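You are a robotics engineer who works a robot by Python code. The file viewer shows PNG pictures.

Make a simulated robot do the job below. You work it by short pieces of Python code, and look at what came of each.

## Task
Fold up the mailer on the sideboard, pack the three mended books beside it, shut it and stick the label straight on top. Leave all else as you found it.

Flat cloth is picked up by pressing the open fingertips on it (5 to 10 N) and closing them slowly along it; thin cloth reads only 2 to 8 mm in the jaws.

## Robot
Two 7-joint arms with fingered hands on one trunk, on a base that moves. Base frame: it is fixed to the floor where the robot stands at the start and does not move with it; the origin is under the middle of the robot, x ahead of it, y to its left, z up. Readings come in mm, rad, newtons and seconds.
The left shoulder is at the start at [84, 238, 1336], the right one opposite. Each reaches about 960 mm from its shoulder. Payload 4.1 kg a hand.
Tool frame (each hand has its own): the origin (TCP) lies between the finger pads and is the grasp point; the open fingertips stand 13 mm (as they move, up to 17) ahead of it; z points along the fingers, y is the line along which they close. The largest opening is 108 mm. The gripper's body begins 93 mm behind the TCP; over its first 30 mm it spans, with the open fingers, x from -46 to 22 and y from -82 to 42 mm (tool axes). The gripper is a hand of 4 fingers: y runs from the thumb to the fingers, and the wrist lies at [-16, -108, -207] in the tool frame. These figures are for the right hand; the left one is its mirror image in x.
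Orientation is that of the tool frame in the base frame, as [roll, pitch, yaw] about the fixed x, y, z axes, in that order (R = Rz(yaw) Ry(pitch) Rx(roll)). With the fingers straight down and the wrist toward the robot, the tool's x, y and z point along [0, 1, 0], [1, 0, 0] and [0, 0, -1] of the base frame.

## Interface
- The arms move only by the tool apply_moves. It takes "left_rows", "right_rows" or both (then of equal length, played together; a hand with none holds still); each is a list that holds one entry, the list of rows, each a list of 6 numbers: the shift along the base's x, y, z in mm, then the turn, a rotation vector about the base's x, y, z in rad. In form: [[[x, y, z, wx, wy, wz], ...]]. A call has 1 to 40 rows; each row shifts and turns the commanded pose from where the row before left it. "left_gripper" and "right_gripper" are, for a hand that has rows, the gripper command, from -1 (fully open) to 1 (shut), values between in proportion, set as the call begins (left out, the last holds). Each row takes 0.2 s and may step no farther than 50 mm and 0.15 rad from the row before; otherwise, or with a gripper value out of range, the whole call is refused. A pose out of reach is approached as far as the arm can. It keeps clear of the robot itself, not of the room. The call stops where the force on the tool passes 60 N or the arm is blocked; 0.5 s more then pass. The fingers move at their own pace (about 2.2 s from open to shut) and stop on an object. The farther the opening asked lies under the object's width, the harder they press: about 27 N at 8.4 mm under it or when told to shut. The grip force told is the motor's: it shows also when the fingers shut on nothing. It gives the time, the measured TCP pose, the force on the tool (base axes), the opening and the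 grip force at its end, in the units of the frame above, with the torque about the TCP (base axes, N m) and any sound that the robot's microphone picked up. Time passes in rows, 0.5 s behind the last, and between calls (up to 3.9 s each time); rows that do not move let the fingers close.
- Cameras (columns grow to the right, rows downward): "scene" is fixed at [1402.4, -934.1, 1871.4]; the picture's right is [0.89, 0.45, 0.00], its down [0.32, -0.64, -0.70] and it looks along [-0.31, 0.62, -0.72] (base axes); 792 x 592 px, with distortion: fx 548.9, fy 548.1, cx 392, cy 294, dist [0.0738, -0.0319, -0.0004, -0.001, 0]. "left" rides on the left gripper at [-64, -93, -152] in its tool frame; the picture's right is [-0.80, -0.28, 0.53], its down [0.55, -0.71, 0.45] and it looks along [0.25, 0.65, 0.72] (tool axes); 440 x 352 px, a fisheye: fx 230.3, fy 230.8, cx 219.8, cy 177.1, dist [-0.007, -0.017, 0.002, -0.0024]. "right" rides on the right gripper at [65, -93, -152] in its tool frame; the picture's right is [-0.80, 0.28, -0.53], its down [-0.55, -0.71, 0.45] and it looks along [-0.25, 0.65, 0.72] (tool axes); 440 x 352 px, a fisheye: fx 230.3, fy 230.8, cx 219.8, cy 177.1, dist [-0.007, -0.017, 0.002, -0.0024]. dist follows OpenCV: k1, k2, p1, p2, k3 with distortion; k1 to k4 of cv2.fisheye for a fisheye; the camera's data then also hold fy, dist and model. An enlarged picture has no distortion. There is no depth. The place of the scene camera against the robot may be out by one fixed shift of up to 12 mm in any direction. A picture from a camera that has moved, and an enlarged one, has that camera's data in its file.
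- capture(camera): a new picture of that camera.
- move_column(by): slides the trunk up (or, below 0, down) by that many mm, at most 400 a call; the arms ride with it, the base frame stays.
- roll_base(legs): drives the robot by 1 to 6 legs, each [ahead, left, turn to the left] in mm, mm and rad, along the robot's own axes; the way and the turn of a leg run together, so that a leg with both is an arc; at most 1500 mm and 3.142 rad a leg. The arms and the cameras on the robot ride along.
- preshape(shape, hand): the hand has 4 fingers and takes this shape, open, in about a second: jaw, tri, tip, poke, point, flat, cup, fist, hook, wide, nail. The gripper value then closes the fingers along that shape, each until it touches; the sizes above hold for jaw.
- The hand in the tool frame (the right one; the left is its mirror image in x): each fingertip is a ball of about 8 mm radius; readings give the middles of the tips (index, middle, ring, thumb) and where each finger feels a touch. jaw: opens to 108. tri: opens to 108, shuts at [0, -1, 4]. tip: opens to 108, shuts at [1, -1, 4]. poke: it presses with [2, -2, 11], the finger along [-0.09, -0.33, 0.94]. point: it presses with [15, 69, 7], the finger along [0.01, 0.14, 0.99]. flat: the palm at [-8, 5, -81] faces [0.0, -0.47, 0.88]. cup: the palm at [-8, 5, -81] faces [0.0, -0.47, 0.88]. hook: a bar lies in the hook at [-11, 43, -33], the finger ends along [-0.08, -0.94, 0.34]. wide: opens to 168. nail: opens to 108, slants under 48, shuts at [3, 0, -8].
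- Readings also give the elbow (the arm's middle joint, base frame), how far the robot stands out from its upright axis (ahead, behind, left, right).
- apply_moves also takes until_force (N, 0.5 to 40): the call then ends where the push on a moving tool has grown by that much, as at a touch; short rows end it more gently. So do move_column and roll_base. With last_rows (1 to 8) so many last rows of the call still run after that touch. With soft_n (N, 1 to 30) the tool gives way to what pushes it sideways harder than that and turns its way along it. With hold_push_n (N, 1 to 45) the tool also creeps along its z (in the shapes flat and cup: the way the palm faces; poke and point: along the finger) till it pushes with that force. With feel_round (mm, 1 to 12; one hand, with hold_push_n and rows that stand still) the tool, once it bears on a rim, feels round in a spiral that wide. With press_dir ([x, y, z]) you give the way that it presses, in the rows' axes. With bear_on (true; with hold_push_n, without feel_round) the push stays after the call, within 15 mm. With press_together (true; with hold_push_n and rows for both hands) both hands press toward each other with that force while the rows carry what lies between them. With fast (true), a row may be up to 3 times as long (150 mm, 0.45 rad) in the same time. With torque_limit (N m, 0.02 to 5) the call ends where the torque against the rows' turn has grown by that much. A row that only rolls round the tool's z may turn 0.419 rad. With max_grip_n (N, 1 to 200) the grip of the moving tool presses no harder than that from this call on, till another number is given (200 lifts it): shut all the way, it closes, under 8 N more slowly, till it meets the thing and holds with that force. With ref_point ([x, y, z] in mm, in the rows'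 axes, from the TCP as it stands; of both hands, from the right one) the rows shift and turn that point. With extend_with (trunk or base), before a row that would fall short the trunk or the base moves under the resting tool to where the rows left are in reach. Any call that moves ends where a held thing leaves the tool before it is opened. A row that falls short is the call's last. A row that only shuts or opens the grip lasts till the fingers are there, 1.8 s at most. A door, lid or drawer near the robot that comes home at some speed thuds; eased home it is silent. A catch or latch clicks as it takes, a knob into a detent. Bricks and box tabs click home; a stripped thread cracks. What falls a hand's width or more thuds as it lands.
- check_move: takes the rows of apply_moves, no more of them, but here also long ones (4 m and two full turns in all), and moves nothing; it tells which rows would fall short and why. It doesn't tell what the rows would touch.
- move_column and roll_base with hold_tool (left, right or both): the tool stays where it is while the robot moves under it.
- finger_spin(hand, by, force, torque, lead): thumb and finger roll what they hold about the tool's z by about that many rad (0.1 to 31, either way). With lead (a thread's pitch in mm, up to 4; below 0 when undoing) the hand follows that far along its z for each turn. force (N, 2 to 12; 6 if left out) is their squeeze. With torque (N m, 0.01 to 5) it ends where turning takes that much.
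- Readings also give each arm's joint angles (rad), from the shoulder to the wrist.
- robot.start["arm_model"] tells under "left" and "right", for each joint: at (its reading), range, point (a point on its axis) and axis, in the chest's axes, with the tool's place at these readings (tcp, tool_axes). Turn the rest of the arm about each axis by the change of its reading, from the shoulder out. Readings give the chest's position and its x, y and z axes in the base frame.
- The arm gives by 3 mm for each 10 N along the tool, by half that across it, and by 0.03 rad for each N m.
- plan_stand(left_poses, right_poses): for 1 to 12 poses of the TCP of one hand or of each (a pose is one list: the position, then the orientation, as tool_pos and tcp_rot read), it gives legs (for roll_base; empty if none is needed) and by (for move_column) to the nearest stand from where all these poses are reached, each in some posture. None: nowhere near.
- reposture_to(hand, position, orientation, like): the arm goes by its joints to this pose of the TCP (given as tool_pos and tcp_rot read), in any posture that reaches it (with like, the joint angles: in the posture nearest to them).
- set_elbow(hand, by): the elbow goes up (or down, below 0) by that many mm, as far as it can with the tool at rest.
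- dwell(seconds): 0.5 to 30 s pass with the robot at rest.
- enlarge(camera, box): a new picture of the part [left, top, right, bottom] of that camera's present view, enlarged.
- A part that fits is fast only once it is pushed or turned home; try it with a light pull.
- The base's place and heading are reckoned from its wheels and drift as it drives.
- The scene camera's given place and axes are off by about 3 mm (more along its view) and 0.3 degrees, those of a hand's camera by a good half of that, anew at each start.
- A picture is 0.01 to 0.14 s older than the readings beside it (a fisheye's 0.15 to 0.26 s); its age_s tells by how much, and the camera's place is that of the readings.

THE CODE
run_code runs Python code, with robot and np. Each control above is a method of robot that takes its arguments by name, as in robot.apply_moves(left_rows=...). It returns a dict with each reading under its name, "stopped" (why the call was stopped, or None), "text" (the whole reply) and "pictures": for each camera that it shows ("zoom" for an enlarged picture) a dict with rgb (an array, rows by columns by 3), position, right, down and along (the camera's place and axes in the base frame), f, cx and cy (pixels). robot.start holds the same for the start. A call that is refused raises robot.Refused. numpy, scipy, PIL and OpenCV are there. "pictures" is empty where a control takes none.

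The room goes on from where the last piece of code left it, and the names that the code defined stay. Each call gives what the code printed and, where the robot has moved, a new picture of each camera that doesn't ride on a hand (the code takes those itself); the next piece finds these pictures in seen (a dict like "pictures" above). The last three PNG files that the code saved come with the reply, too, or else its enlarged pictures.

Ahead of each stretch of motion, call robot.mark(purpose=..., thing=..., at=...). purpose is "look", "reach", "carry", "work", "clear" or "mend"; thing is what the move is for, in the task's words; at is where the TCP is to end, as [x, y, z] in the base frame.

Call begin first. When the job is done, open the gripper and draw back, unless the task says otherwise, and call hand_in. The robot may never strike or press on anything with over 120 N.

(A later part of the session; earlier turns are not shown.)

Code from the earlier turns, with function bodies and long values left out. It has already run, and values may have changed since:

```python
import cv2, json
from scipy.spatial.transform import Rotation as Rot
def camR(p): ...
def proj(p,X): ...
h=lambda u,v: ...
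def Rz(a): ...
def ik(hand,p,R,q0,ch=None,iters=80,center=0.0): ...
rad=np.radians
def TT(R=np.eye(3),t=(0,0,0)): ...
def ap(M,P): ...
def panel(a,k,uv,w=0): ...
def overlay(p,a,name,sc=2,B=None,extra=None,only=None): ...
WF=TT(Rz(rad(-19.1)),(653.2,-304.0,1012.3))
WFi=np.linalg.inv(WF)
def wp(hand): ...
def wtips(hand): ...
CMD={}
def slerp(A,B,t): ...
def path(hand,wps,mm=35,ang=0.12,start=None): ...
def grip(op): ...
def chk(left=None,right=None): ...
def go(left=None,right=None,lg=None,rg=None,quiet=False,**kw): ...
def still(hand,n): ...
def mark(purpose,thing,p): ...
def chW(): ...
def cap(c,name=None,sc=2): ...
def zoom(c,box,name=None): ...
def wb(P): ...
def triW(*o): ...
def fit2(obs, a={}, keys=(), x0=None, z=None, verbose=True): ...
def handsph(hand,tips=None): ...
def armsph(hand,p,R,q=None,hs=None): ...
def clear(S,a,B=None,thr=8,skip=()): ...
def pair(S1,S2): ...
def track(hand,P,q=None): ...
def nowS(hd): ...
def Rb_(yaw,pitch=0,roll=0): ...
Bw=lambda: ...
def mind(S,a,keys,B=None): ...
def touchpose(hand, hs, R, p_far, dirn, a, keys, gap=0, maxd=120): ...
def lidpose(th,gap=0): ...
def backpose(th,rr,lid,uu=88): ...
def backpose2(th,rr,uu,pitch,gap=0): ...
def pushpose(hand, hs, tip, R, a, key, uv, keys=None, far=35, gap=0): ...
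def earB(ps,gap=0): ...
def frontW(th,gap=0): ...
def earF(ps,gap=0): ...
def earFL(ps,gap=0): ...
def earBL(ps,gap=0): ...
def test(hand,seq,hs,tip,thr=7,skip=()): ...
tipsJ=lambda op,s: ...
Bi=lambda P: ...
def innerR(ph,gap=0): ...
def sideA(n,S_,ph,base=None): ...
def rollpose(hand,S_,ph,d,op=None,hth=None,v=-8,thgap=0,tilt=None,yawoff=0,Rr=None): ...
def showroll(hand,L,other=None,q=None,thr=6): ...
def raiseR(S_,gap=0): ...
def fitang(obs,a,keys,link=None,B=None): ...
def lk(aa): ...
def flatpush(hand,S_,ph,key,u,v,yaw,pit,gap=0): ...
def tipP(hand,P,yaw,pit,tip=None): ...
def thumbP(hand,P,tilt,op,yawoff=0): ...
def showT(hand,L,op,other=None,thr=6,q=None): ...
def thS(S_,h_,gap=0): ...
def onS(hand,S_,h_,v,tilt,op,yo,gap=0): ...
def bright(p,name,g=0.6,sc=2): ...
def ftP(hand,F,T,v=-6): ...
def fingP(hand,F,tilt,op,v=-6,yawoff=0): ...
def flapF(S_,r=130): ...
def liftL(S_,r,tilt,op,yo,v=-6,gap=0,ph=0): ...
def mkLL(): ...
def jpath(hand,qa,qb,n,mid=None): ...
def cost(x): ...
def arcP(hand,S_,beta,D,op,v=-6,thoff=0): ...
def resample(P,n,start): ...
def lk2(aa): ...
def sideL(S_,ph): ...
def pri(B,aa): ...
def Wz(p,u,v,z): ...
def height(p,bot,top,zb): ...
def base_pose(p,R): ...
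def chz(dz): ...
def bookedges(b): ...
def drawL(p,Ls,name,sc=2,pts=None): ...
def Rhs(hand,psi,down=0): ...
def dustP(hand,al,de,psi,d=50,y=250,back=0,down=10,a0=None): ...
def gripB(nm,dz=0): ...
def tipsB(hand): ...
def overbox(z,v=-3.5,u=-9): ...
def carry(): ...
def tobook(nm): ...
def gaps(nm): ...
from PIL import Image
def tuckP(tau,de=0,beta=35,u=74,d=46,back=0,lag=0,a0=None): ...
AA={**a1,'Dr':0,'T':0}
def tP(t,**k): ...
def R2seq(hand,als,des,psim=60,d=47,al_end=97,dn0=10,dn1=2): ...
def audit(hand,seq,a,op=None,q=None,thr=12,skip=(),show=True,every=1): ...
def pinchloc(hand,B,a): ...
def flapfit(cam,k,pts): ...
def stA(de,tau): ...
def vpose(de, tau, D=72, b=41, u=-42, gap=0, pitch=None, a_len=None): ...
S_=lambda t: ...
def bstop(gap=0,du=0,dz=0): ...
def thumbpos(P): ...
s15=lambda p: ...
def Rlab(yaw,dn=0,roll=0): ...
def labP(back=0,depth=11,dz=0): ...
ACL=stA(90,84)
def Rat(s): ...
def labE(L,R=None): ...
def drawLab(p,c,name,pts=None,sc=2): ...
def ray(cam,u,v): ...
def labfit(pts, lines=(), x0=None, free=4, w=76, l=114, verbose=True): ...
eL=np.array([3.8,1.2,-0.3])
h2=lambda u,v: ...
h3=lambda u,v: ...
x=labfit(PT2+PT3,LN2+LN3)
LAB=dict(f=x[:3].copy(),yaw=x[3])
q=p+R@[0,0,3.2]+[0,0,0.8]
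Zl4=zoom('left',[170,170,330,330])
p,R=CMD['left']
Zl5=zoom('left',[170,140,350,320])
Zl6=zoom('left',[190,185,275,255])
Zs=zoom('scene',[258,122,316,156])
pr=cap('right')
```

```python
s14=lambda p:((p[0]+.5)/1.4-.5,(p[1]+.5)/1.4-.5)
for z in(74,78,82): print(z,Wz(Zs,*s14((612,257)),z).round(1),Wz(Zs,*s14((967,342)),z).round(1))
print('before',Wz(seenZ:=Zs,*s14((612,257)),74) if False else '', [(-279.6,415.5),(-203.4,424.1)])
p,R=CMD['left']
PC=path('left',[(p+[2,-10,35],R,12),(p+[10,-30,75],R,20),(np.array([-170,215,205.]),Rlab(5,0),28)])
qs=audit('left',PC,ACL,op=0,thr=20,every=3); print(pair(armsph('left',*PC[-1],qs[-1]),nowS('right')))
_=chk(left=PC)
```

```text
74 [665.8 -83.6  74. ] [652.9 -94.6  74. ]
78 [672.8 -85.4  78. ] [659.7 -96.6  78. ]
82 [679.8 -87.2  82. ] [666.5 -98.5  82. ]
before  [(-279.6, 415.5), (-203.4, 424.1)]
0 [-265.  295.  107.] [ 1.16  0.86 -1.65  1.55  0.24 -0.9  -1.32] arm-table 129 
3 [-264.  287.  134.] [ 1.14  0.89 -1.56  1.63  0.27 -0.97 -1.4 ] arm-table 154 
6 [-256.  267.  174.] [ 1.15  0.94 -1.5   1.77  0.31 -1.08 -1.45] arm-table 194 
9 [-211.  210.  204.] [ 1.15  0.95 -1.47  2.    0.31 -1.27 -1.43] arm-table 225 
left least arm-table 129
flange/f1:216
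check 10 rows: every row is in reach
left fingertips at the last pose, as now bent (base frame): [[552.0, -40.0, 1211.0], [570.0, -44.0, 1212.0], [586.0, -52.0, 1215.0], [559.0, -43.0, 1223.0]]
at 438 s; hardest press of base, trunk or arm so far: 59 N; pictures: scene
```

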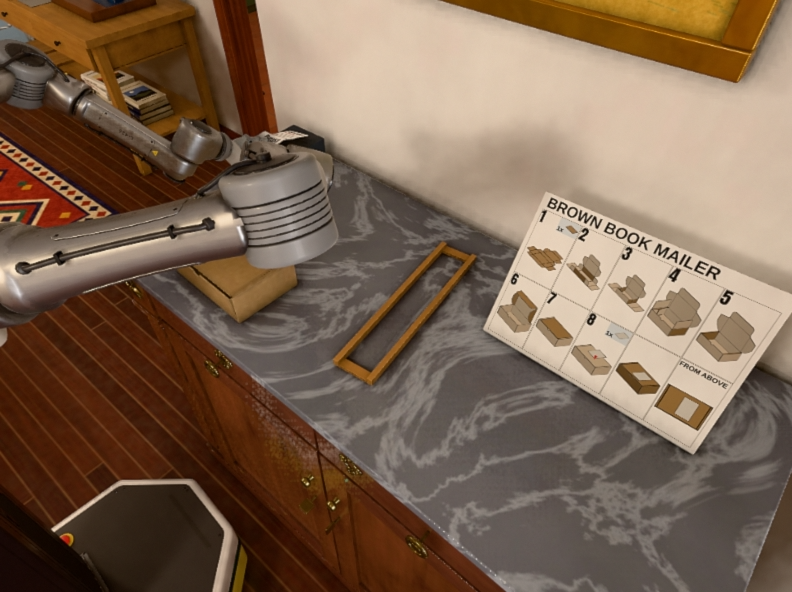

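```python
def ray(p,u,v):
    o=np.array(p['position'],float); Rc=camR(p); x=(u-p['cx'])/p['f']; y=(v-p['cy'])/p.get('fy',p['f'])
    if p.get('model')=='fisheye':
        td=np.hypot(x,y); k=p['dist']; t=td
        for _ in range(20): t=td/(1+k[0]*t**2+k[1]*t**4+k[2]*t**6+k[3]*t**8)
        c=np.array([x/max(td,1e-9)*np.sin(t),y/max(td,1e-9)*np.sin(t),np.cos(t)])
    else:
        c=np.array([x,y,1.])
        if p.get('model')=='radial':
            for _ in range(20):
                e=proj(p,o+Rc.T@c*1000)[0]-[u,v]; c[:2]-=e/p['f']
    d=Rc.T@c; return o,d/np.linalg.norm(d)
for c_ in (pr,Zs,seen['scene']):
    o,d=ray(c_,100,80); print(proj(c_,o+d*400))
for z in(74,78,82): print(z,Wz(Zs,*s14((612,257)),z).round(1),Wz(Zs,*s14((967,342)),z).round(1))
```

```text
[[100.02  79.99]]
[[100.58  80.  ]]
[[100.  80.]]
74 [-278.4  408.4   74. ] [-223.3  429.9   74. ]
78 [-272.4  404.4   78. ] [-217.5  425.8   78. ]
82 [-266.3  400.4   82. ] [-211.7  421.7   82. ]
at 438 s; hardest press of base, trunk or arm so far: 59 N; pictures: none, as the robot has not moved
```

```python
r=go(left=PC)
Zl7=zoom('left',[130,120,350,340]); bright(Zl7,'a.png',1.0,2)
Zs=zoom('scene',[190,90,330,210]); bright(Zs,'b.png',1.1,1.2)
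pr=cap('right'); bright(pr,'c.png',1.0,2)
```

```text
t 440.8 stopped: None ['left_touch: [[-4.8, 2.2, 3.2], [8.7, -0.7, 3.2], -, [0.5, 0.3, 2.6]]', "left joints allow a turn about the tool's z of: [1.92, -2.967]", 'hardest press of base, trunk or arm so far: 59 N']
  L [-173.5  213.3  204.3] ypr [-174.8  -89.6    0.3] err [-3.5 -1.7 -0.7] F [-0.1  0.3  0.8] open 0.0 g 9.5 q [ 1.3   0.99 -1.66  2.03  0.33 -1.21 -1.28] elb [-436. -134.  416.]
at 441 s; hardest press of base, trunk or arm so far: 59 N; pictures: scene, a.png, b.png, c.png
```

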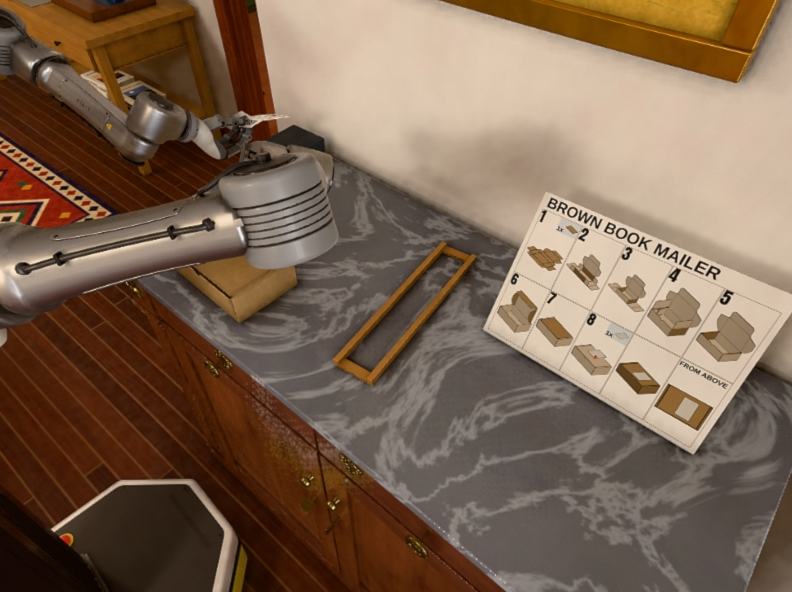

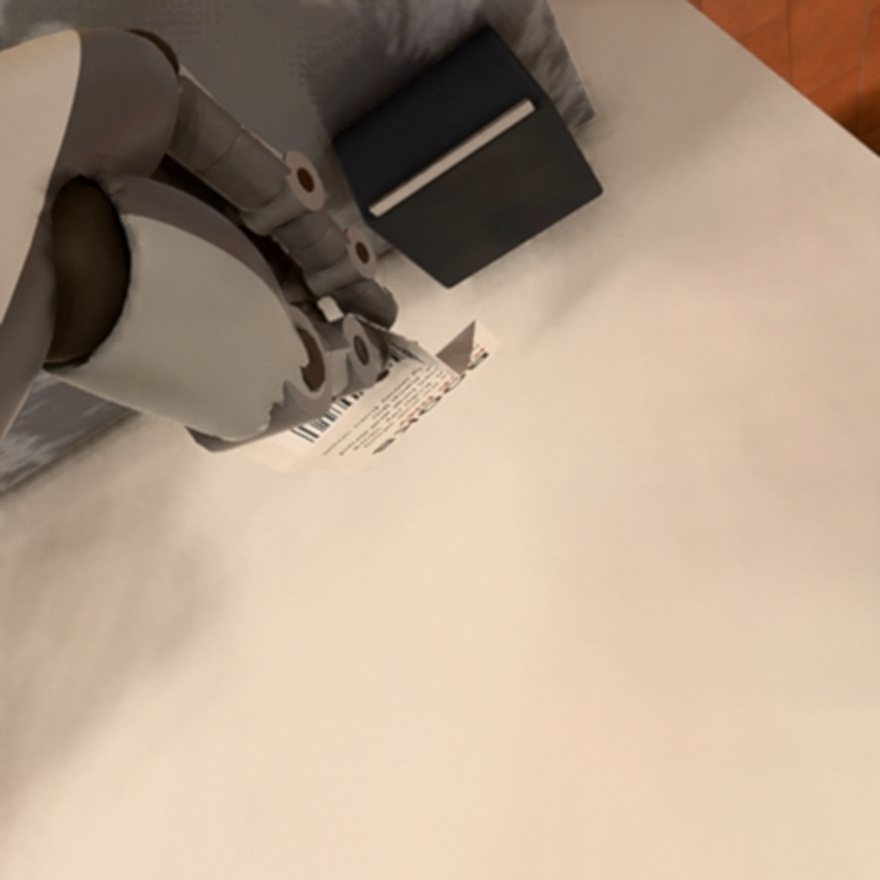

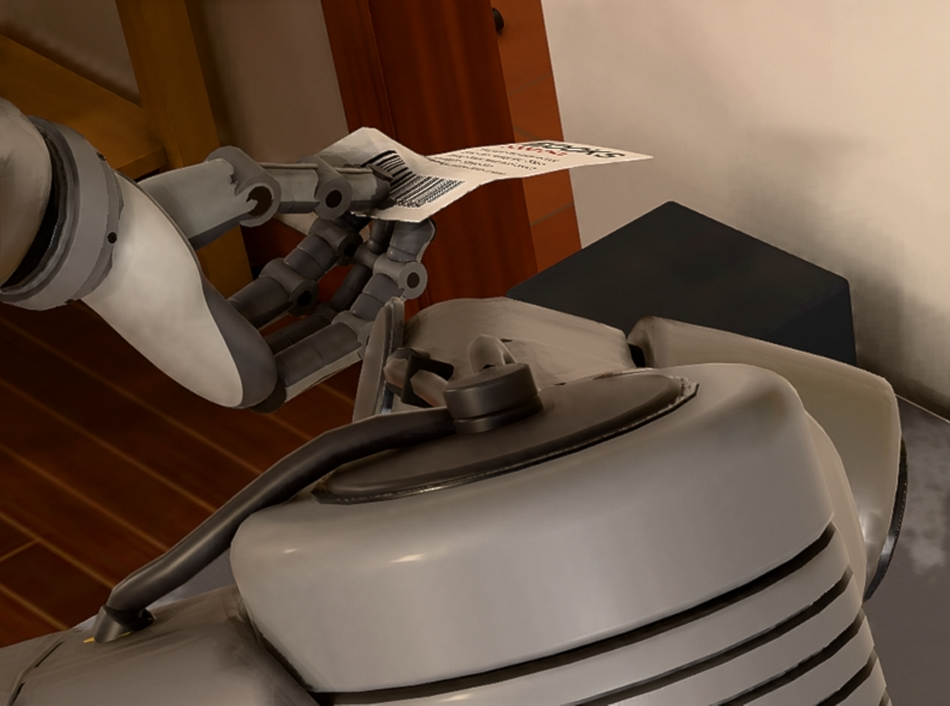

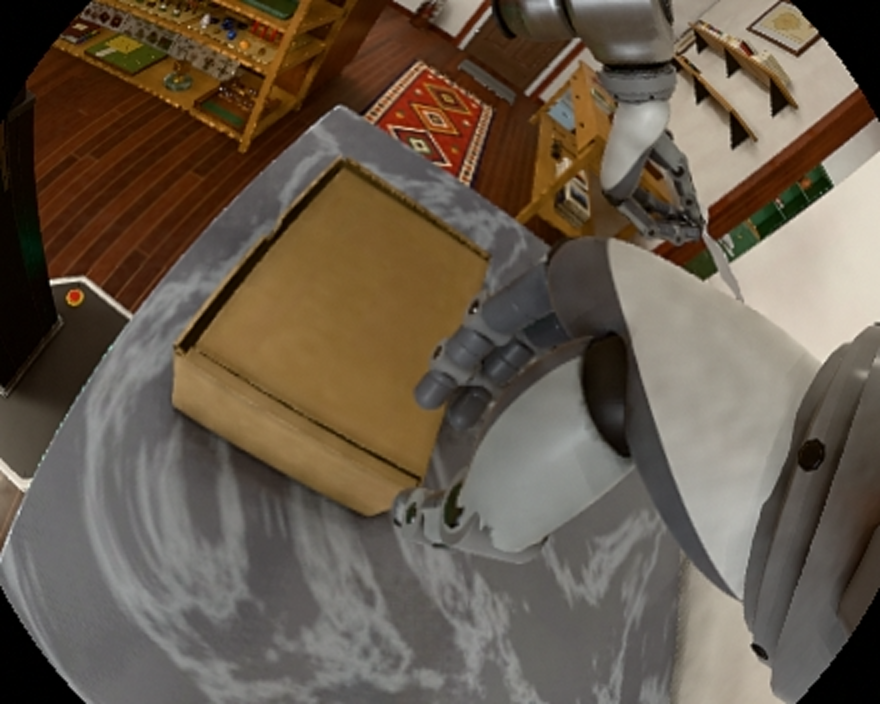

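```python
Ys=zoom('scene',[228,103,296,137]); bright(Ys,'a.png',1.0,1.4)
Yl=zoom('left',[175,175,280,260]); im=np.asarray(Yl['rgb']).astype(float); Image.fromarray(np.clip((im-120)*2.2,0,255).astype(np.uint8)).resize((880,880),Image.LANCZOS).save('b.png')
Yr=zoom('right',[325,95,390,160]); bright(Yr,'c.png',1.0,2)
```

```text
at 441 s; hardest press of base, trunk or arm so far: 59 N; pictures: a.png, b.png, c.png
```

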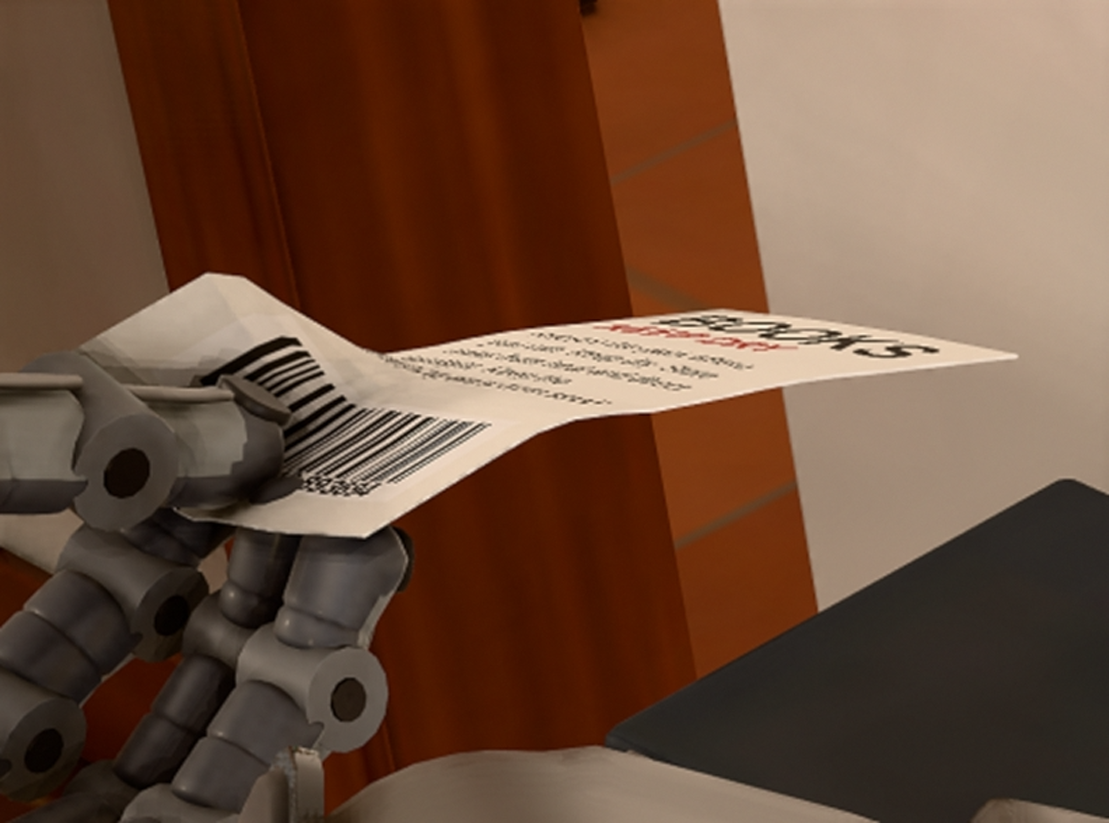

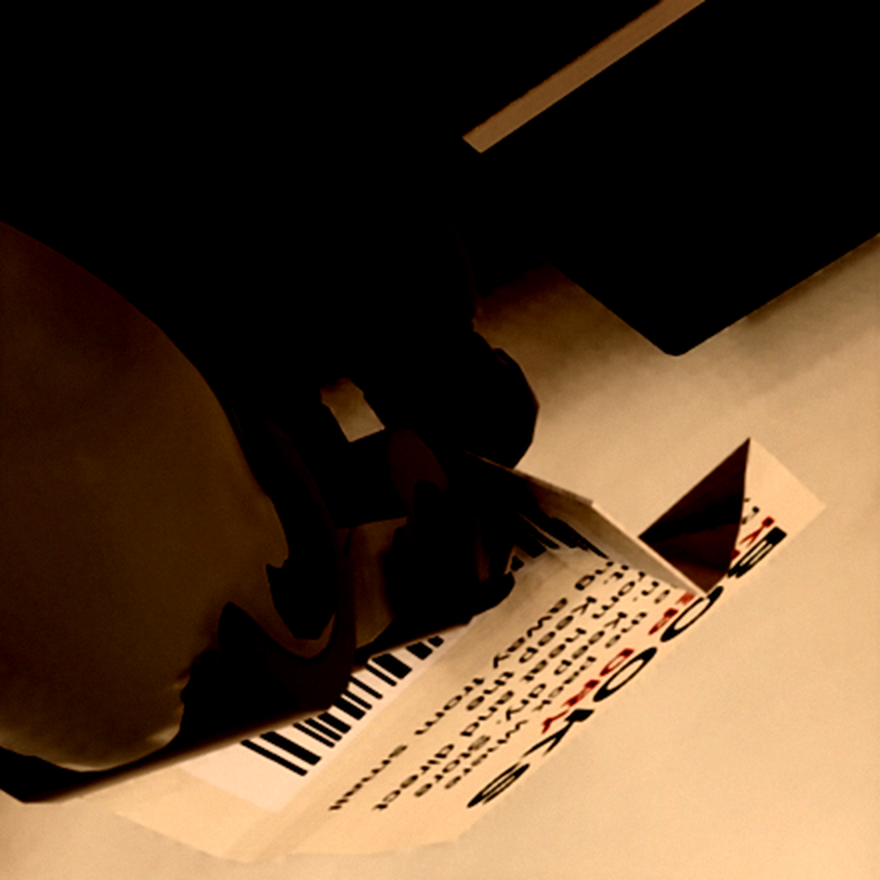

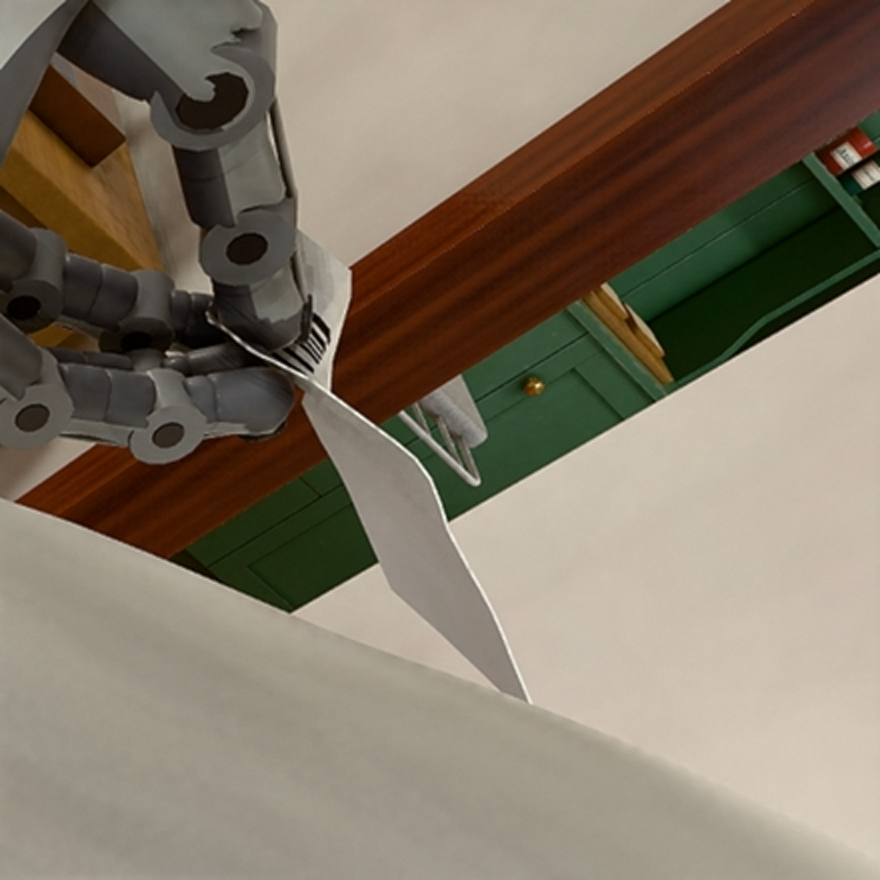

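```python
def shiftcam(c,dW): 
    c=dict(c); c['position']=np.array(c['position'],float)+WF[:3,:3]@np.array(dW,float); return c
Ysc=shiftcam(Ys,[4.5,-2.5,0])
h4=lambda u,v:h(u+13,v-9.5)
p,R=wp('left')
C={}
for k,a,b in (('BL',(728,308),(824,503)),('BR',(1019,356),(452,841)),('L1',(210,272),(705,595))):
    X,e=triW((Ysc,*s14(a)),(Yl,*h4(*b))); C[k]=X; print(k,X,e,'tool',((X-p)@R).round(1))
print(np.linalg.norm(C['BL']-C['BR']))
X,e=triW((Ysc,*s14((365,537))),(Yr,*h(207,315))); print('FR',X,e,((X-p)@R).round(1))
X,e=triW((Ysc,*s14((210,272))),(Yr,*h(350,268))); print('L1',X,e,((X-p)@R).round(1))
print('thumb tip px scene',(proj(Ysc,tipsB('left'))+.5)*1.4,'right',(proj(Yr,tipsB('left'))+.5)*2)
```

```text
BL [-203.6  316.7  183.7] [0.0, 0.0] tool [-20.6  19.7 105.9]
BR [-130.2  318.9  202.9] [0.2, 0.2] tool [ 52.8   0.9 101.3]
L1 [-196.   227.7  225.8] [0.6, 0.6] tool [-20.9 -21.7  16.3]
75.90151513639238
FR [-140.2  202.   213. ] [9.3, 9.3] [ 32.2  -8.4 -14.3]
L1 [-189.7  226.5  228.2] [2.1, 2.1] [-14.8 -24.1  14.5]
thumb tip px scene [[233.95 499.75]
 [308.25 536.01]
 [369.91 561.6 ]
 [240.95 453.58]] right [[194.92 337.64]
 [212.2  374.08]
 [233.95 401.95]
 [239.14 318.01]]
at 441 s; hardest press of base, trunk or arm so far: 59 N; pictures: none, as the robot has not moved
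```

```python
LT=dict(BL=np.array([-20.6,19.7,105.9]),BR=np.array([52.8,0.9,101.3]))
Zb=zoom('right',[75,70,265,270]); bright(Zb,'a.png',1.15,2)
Zb1=zoom('right',[150,70,260,150]); bright(Zb1,'b.png',1.15,2)
Zb2=zoom('right',[80,150,220,270]); bright(Zb2,'c.png',1.15,2)
```

```text
at 441 s; hardest press of base, trunk or arm so far: 59 N; pictures: a.png, b.png, c.png
```

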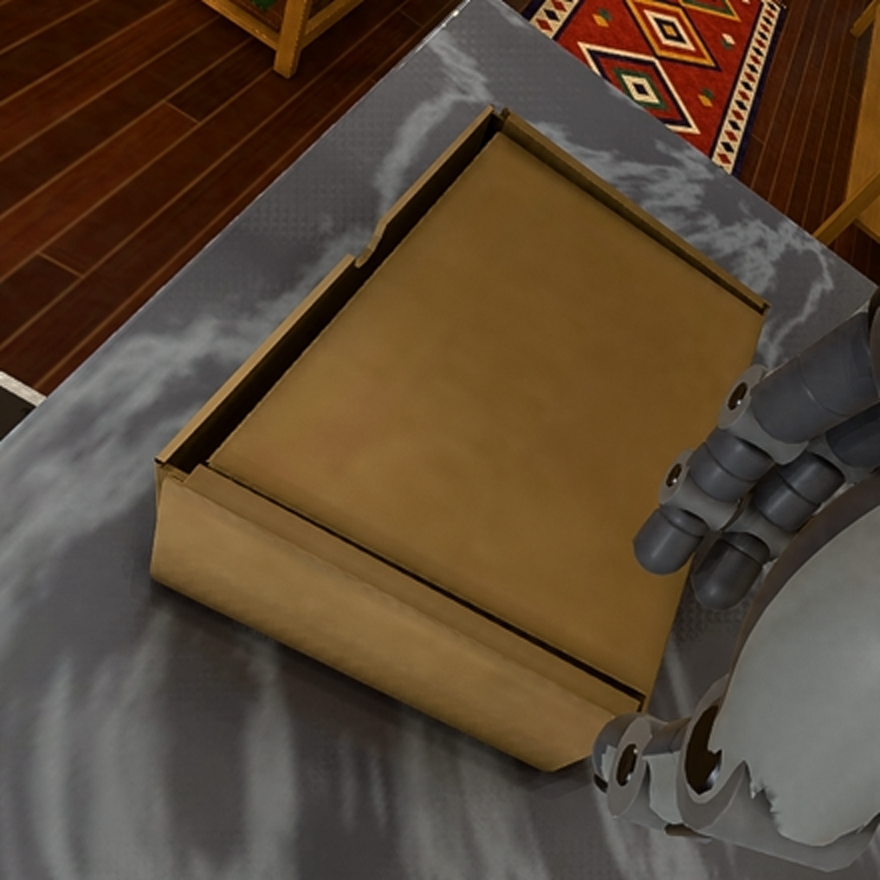

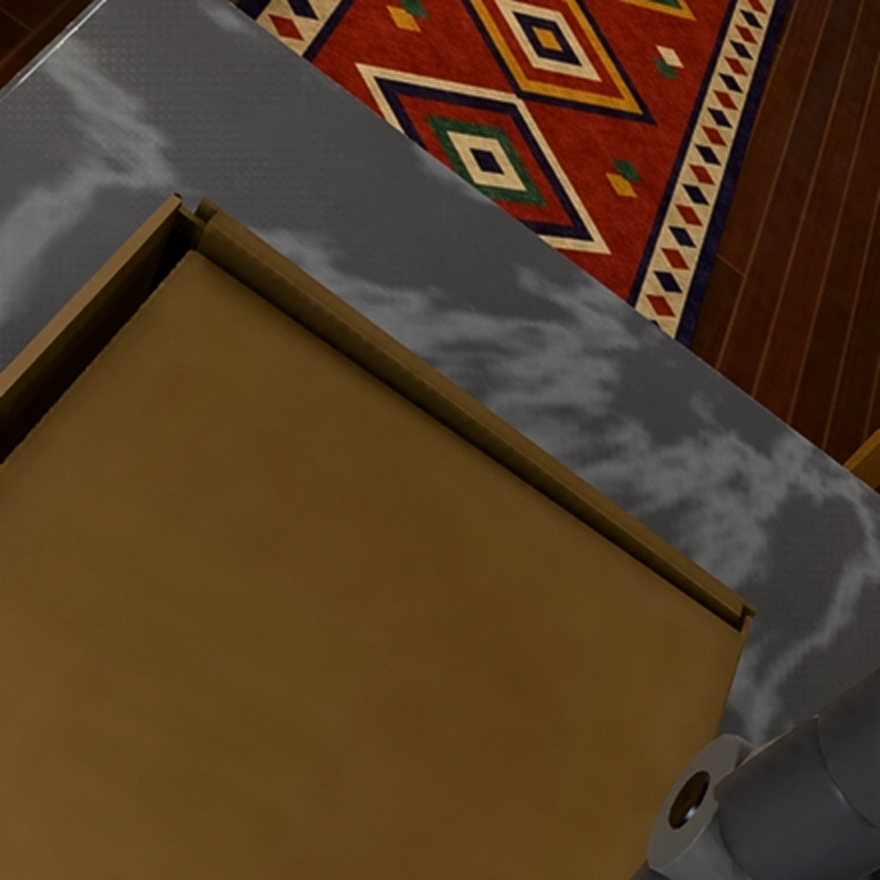

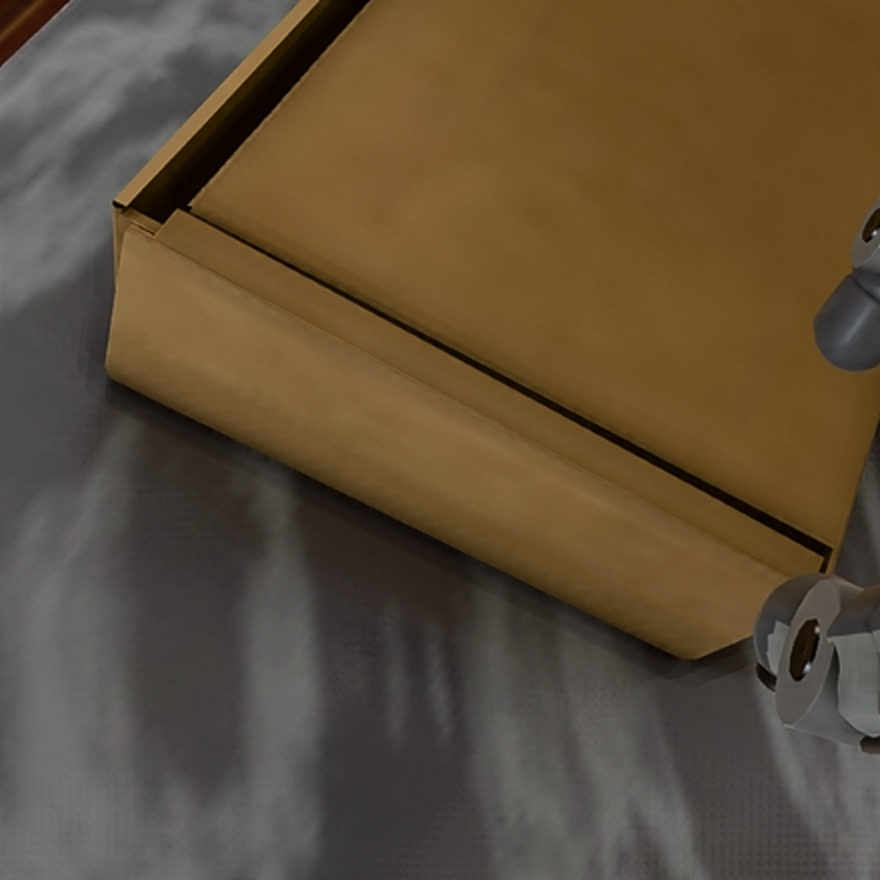

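```python
obs=[(Zb1,*h(191,249),'lid',(-106,300.5),-3),(Zb1,*h(746,633),'lid',(-106,149.5),-3),(Zb1,*h(176,195),'F',(-112,-150),-3),
     (Zb2,*h(190,207),'lid',(106,300.5),-3),(Zb2,*h(838,550),'lid',(106,149.5),-3),(Zb2,*h(113,203),'F',(112,-150),-3),(Zb2,*h(106,373),'base',(117,-77),-2),(Zb2,*h(690,660),'base',(117,77),-2),
     (Zb2,*h(176,208),'Rr',(197,-74),-3),(Zb2,*h(824,558),'Rr',(197,74),-3)]
B1,a1=fit2(obs,stA(91,84),('lid','F','B'))
for k,(c,u,v) in dict(FL=(Zb1,191,249),BL=(Zb1,746,633),FR=(Zb2,190,207),BR=(Zb2,838,550)).items(): print(k,Wz(c,*h(u,v),70.5 if k[0]=='F' else 73.5).round(1))
print(ap(WFi@B1,panel(a1,'lid',[(-106,300),(106,300),(106,150),(-106,150)],-3)))
```

```text
pose [37.08  2.73  1.77] {'lid': np.float64(91.4), 'F': np.float64(86.2), 'B': np.float64(90.1)} res mm [0.6 1.  2.1 0.6 0.3 1.5 1.8 2.4 0.7 0.8]
FL [-64.6 -74.2  70.5]
BL [-72.9  77.2  73.5]
FR [145.3 -67.3  70.5]
BR [140.4  83.5  73.5]
[[-66.62 -73.61  69.5 ]
 [145.28 -67.07  69.5 ]
 [140.66  82.8   73.5 ]
 [-71.24  76.26  73.5 ]]
at 441 s; hardest press of base, trunk or arm so far: 59 N; pictures: none, as the robot has not moved
```

```python
BX=B1; AA.update(B=a1['B'],F=a1['F']); ACL={**a1,'T':88}
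FAR=np.array([21,2+57,72.7])  # box frame: middle of the label's far edge on the lid
def placeP(sig,dz=0,dv=0,du=0,L=None):
    L=L or LT; e=L['BR']-L['BL']; e/=np.linalg.norm(e); M=(L['BR']+L['BL'])/2
    m=M-np.array([6,0,3.]); m=m-e*(m@e); m/=np.linalg.norm(m)
    A=np.array([e,m,np.cross(e,m)]).T
    mW=np.array([0,np.cos(rad(sig)),-np.sin(rad(sig))]); Bm=Bw()[:3,:3]@np.array([[1,0,0],mW,np.cross([1,0,0],mW)]).T
    R=Bm@A.T; return (wb(FAR+[du,dv,dz])-R@M,R)
hsL=handsph('left')
for sig in(20,25,30,35):
    p_,R_=placeP(sig); q_=ik('left',p_,R_,np.array([1.49,0.43,-1.77,2.32,0.81,-1.56,-0.83]),chW(),iters=40,center=.05)
    print(sig,Bi(p_).round(),q_[0],round(q_[1],1),clear(armsph('left',p_,R_,q_[0],hsL),ACL,thr=20),'|',pair(armsph('left',p_,R_,q_[0],hsL),nowS('right')))
```

```text
20 [ 14. -39. 110.] [ 1.61  0.22 -1.95  2.23  0.87 -1.73 -0.72] 0.0 f1-F:-4 f1-lid:-2 f1-T:-2 f2-F:-2 f2-lid:3 f2-T:3 f0-F:7 f0-lid:11 f0-T:11 | tip2/f0:88
25 [ 14. -36. 118.] [ 1.63  0.27 -1.89  2.24  0.94 -1.67 -0.79] 0.0 f1-F:6 f1-lid:9 f1-T:9 f2-F:10 f2-T:14 f2-lid:14 f0-F:19 | tip2/f0:82
30 [ 14. -32. 126.] [ 1.64  0.32 -1.83  2.24  1.03 -1.61 -0.87] 0.0 f1-F:18 | tip2/f0:76
35 [ 14. -27. 134.] [ 1.65  0.36 -1.78  2.22  1.13 -1.56 -0.96] 0.0  | tip2/f0:69
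at 441 s; hardest press of base, trunk or arm so far: 59 N; pictures: none, as the robot has not moved
```

```python
Ph=placeP(28,dz=22); p,R=CMD['left']
PC=path('left',[(np.array([-90,105,200.]),slerp(R,Ph[1],.4)),(np.array([10,0,182.]),slerp(R,Ph[1],.85)),(Ph[0]+[-8,3,14]+eL,Ph[1],22),(Ph[0]+eL,Ph[1],9)],mm=34)
qs=audit('left',PC,ACL,op=0,thr=25,every=3); print([pair(armsph('left',*PC[i],qs[i]),nowS('right')) for i in range(0,len(PC),3)])
_=chk(left=PC)
pts=[ap(WF,P_[0]+P_[1]@LT[k]) for P_ in (Ph,placeP(28)) for k in('BL','BR')]
overlay(pr,ACL,'a.png',2,only=('lid',),extra=np.array(pts))
```

```text
0 [-185.  196.  204.] [ 1.3   0.96 -1.65  2.07  0.36 -1.29 -1.3 ] arm-table 232 
3 [-139.  129.  200.] [ 1.33  0.87 -1.64  2.23  0.48 -1.53 -1.27] arm-table 249 
6 [-85.  63. 192.] [ 1.46  0.71 -1.71  2.33  0.68 -1.68 -1.12] arm-table 265 
9 [-27.  -2. 182.] [ 1.67  0.49 -1.8   2.35  0.96 -1.65 -0.9 ] arm-table 282 
12 [ 10. -29. 159.] [ 1.79  0.33 -1.87  2.28  1.09 -1.54 -0.82] arm-table 274 
14 [ 18. -32. 145.] [ 1.81  0.28 -1.91  2.26  1.09 -1.49 -0.78] arm-table 260 
left least arm-table 232
['palm/f1:201', 'palm/f1:157', 'tip2/f1:117', 'tip2/f0:76', 'tip2/f0:67']
check 15 rows: every row is in reach
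left fingertips at the last pose, as now bent (base frame): [[684.0, -345.0, 1154.0], [702.0, -351.0, 1150.0], [718.0, -359.0, 1150.0], [694.0, -346.0, 1162.0]]
at 441 s; hardest press of base, trunk or arm so far: 59 N; pictures: scene, a.png
```

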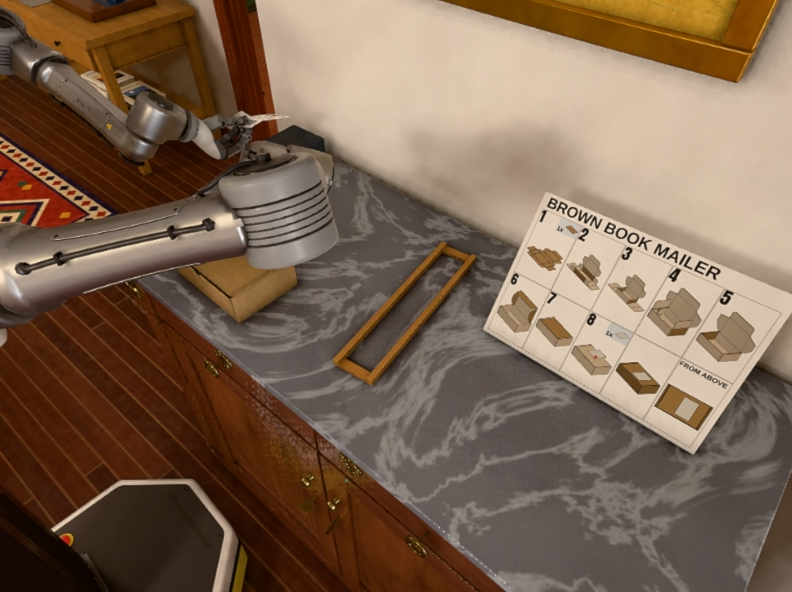

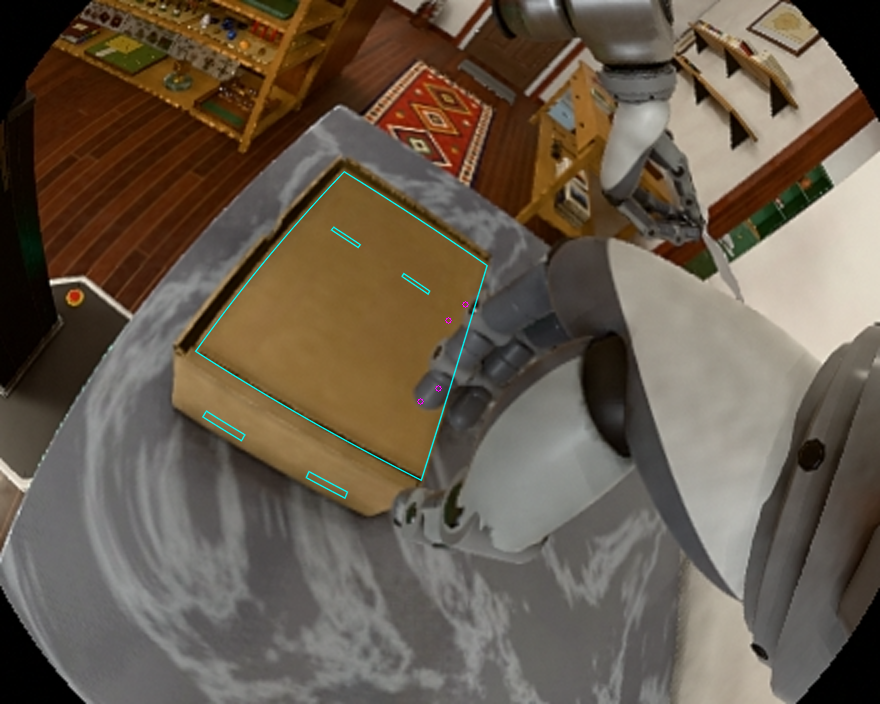

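```python
def vcam(c,hand,P):
    p0,R0=wp(hand); T0=WF@TT(R0,p0); T1=WF@TT(P[1],P[0]); D=T1@np.linalg.inv(T0); c=dict(c)
    c['position']=ap(D,np.array(c['position'],float))
    for k in('right','down','along'): c[k]=D[:3,:3]@np.array(c[k])
    return c
Rw=Rb_(90,0)
im=cv2.resize(np.asarray(pr['rgb']),None,fx=2,fy=2)
for col,Q in (((255,0,255),[88,88,140]),((0,255,0),[70,80,135]),((0,255,255),[100,75,140])):
    vc=vcam(pr,'right',(wb(Q),Rw))
    for q in (proj(vc,np.array(pts))+.5)*2: cv2.circle(im,(int(q[0]),int(q[1])),3,col,1)
    S=armsph('right',wb(Q),Rw,track('right',[(wb(Q),Rw)])[0]); print(Q,pair(S,armsph('left',*PC[-1],qs[-1])))
Image.fromarray(im).save('a.png')
```

```text
[88, 88, 140] f0/tip3:93
[70, 80, 135] f0/tip3:81
[100, 75, 140] f0/tip2:83
at 441 s; hardest press of base, trunk or arm so far: 59 N; pictures: a.png
```

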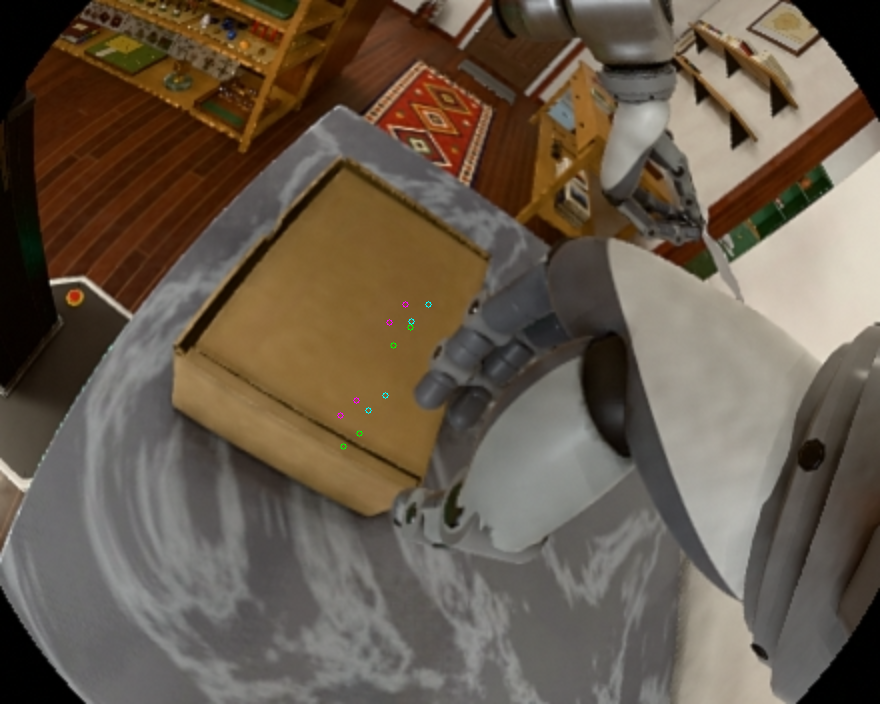

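```python
Hr=(wb([85,80,138]),Rw)
tail=path('right',[(*Hr,11)],ang=0.1); print(len(tail))
PRr=still('right',len(PC)-len(tail))+tail
r=go(left=PC,right=PRr,rg=grip(42))
Yr=zoom('right',[95,80,265,260]); bright(Yr,'a.png',1.0,2)
Yl=zoom('left',[150,140,330,320]); bright(Yl,'b.png',1.0,2)
```

```text
6
t 445.0 stopped: None ['left_touch: [[-4.2, 0.7, 2.8], [7.8, -2.3, 3.4], -, [-0.7, -0.1, 3.0]]', "left joints allow a turn about the tool's z of: [1.571, -4.363]", "right joints allow a turn about the tool's z of: [0.524, -2.793]", 'hardest press of base, trunk or arm so far: 59 N']
  L [ 52.2 -30.8 145.3] ypr [-179.9  -68.2  -14.3] err [-4.  -1.9  0.1] F [ 0.2  0.5 -0.4] open 0.0 g 9.6 q [ 1.59  0.34 -1.76  2.28  1.01 -1.73 -0.87] elb [-182.  -48.  432.]
  R [118.2  85.5 137.4] ypr [91.5  0.   0.2] err [-1.3  0.2 -1.1] F [-1.1 -0.4 -0.3] open 43.2 g 0.1 q [ 1.59  0.93 -1.7   1.8   2.14 -0.64 -0.75] elb [ 458. -106.  500.]
at 445 s; hardest press of base, trunk or arm so far: 59 N; pictures: scene, a.png, b.png
```

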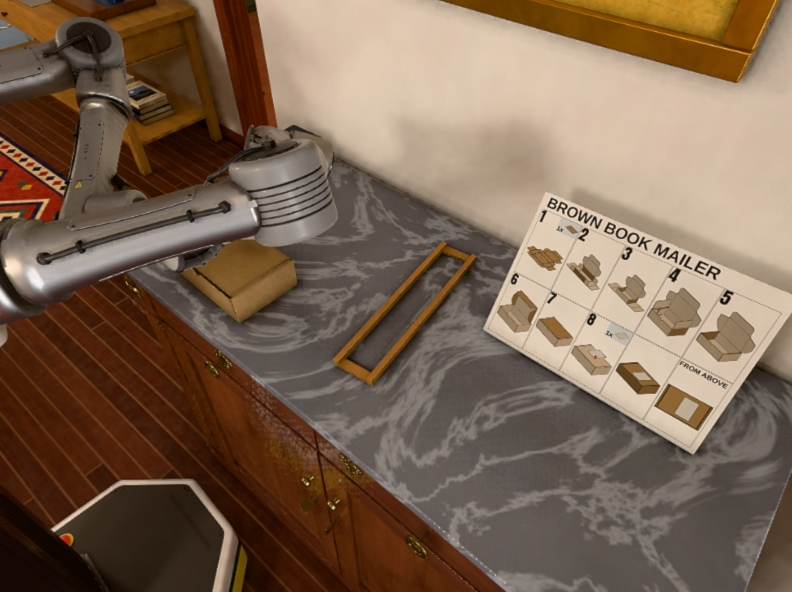

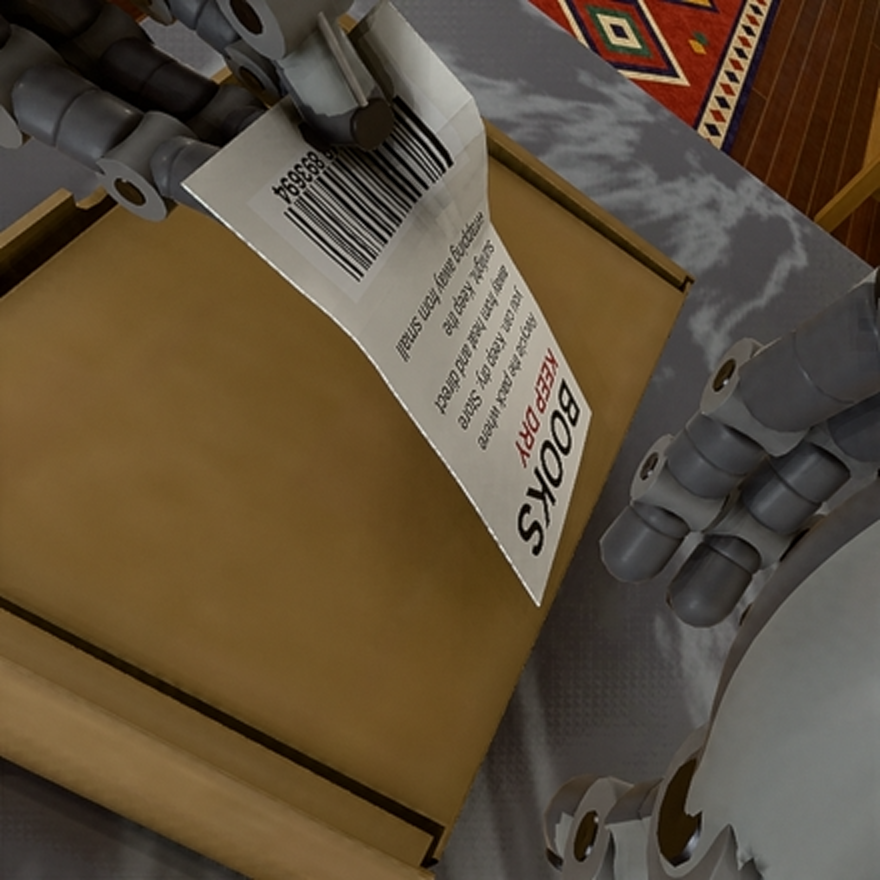

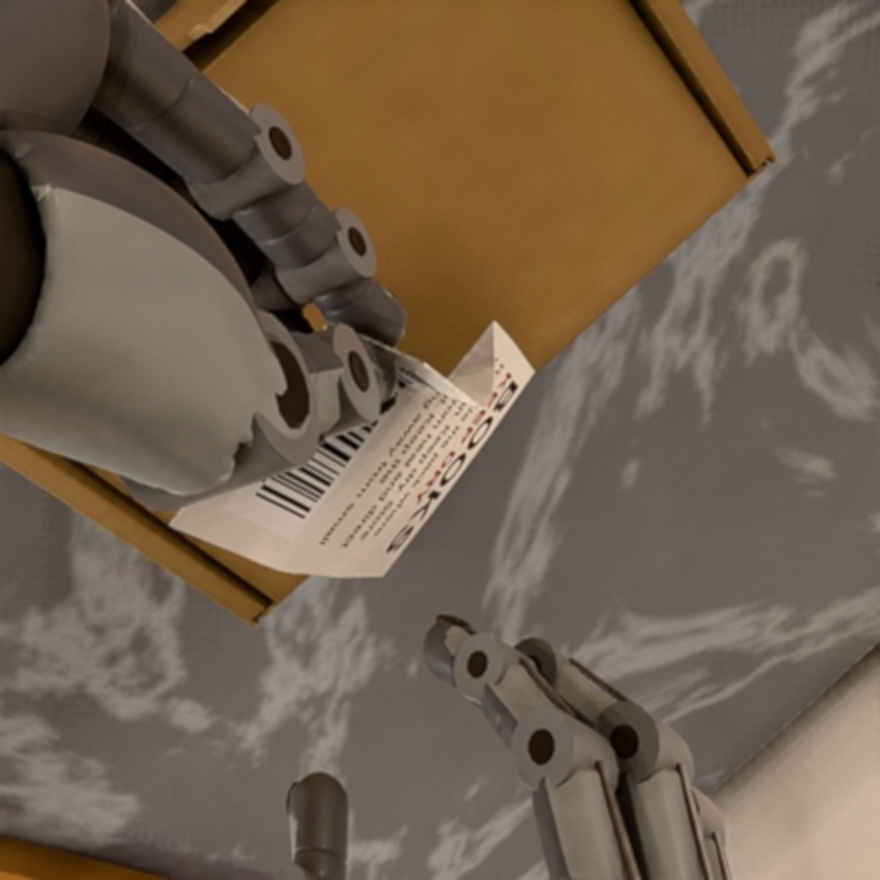

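```python
def triB(a,b,Yr=None,Yl=None,bias=(8,-6)):
    X,e=triW((Yr,*h(*a)),(Yl,*h(b[0]+bias[0],b[1]+bias[1]))); return Bi(X).round(1),e
for k,a,b in (('lidBL',(686,292),(752,176)),('lidBR',(446,826),(274,603)),('BL',(592,414),(535,373)),('BR',(539,606),(383,577)),('FR',(182,184),(168,524)),('L1',(472,98),(478,407))):
    print(k,*triB(a,b,Yr,Yl))
print('model lid',panel(ACL,'lid',[(-106,149.5),(106,149.5)],-3))
print([Bi(Wz(Yr,*h(*q),73.5)).round(1) for q in ((686,292),(446,826))],[Bi(Wz(Yl,*h(q[0]+8,q[1]-6),73.5)).round(1) for q in ((752,176),(274,603))])
p,R=wp('left'); print([Bi(p+R@LT[k]).round(1) for k in('BL','BR')], Bi(wtips('left')).round(1))
```

```text
lidBL [-108.1   76.5   72.2] [1.4, 1.4]
lidBR [105.6  75.   74.5] [0.9, 0.9]
BL [-11.6  60.4  90.4] [1.0, 1.0]
BR [ 62.6  65.4 106.1] [0.7, 0.7]
FR [ 60.5 -35.6 156.1] [1.4, 1.4]
L1 [ -0.3  -9.4 161.2] [1.6, 1.6]
model lid [[-106.     77.34   73.01]
 [ 106.     77.34   73.01]]
[array([-108.9,   77.4,   73. ]), array([104.5,  76.1,  73. ])] [array([-106.8,   74.1,   73. ]), array([106.7,  75.4,  73. ])]
[array([-17.4,  57.9,  94. ]), array([58.5, 58.4, 94.5])] [[  4.7 -31.5 142.4]
 [ 23.1 -31.4 137.7]
 [ 40.4 -34.8 138.3]
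 [ 12.7 -29.6 150.1]]
at 445 s; hardest press of base, trunk or arm so far: 59 N; pictures: none, as the robot has not moved
```

```python
cal=np.array([1.2,1.5,-0.3])
BLb=np.array([-11.6,60.4,90.4])+cal; BRb=np.array([62.6,65.4,106.1])+cal
p,R=wp('left')
LT2=dict(BL=(wb(BLb)-p)@R,BR=(wb(BRb)-p)@R); print(LT2)
def placeQ(L,sig,frac=1.0,dz=0):
    # rigid move that puts the far edge level and square (frac=1), or only part of the roll
    P1=placeP(sig,L=L); return P1
for sig in (28,31,34):
    p_,R_=placeP(sig,L=LT2); q_=track('left',[(p_,R_)])[0]
    print(sig,Bi(p_).round(),'turn',np.degrees(Rot.from_matrix(R_@R.T).as_rotvec()).round(1),q_,clear(armsph('left',p_,R_,q_),ACL,thr=20))
```

```text
{'BL': array([-12.94,  20.04, 110.54]), 'BR': array([ 54.93, -13.68, 104.76])}
28 [ 12. -36. 126.] turn [-2.9 11.8 -4.1] [ 1.7   0.24 -1.87  2.2   1.16 -1.66 -0.97] f2-F:19 f1-F:19
31 [ 12. -33. 131.] turn [-5.9 11.6 -4.4] [ 1.71  0.27 -1.83  2.19  1.21 -1.64 -1.03] 
34 [ 12. -30. 136.] turn [-8.9 11.4 -4.7] [ 1.71  0.29 -1.8   2.18  1.26 -1.62 -1.09]
at 445 s; hardest press of base, trunk or arm so far: 59 N; pictures: none, as the robot has not moved
```

```python
eL=np.array([4.0,1.9,0.])
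Ph=placeP(28,dz=10,L=LT2)
r=go(left=path('left',[(Ph[0]+eL,Ph[1],4)],ang=0.07))
Yr=zoom('right',[95,80,265,260]); bright(Yr,'a.png',1.0,2)
Yl=zoom('left',[150,140,330,320]); bright(Yl,'b.png',1.0,2)
```

```text
t 446.4 stopped: None ['left_touch: [[-3.8, 1.4, 3.4], [7.9, -2.1, 3.9], -, [-1.4, -1.1, 4.3]]', "left joints allow a turn about the tool's z of: [1.396, -4.538]", 'hardest press of base, trunk or arm so far: 59 N']
  L [ 49.3 -31.4 136.8] ypr [175.2 -64.2 -25.6] err [-4.8  0.   0.2] F [ 0.2 -0.9  0. ] open 0.0 g 10.0 q [ 1.67  0.26 -1.82  2.22  1.17 -1.71 -0.98] elb [-144.  -56.  458.]
at 446 s; hardest press of base, trunk or arm so far: 59 N; pictures: scene, a.png, b.png
```

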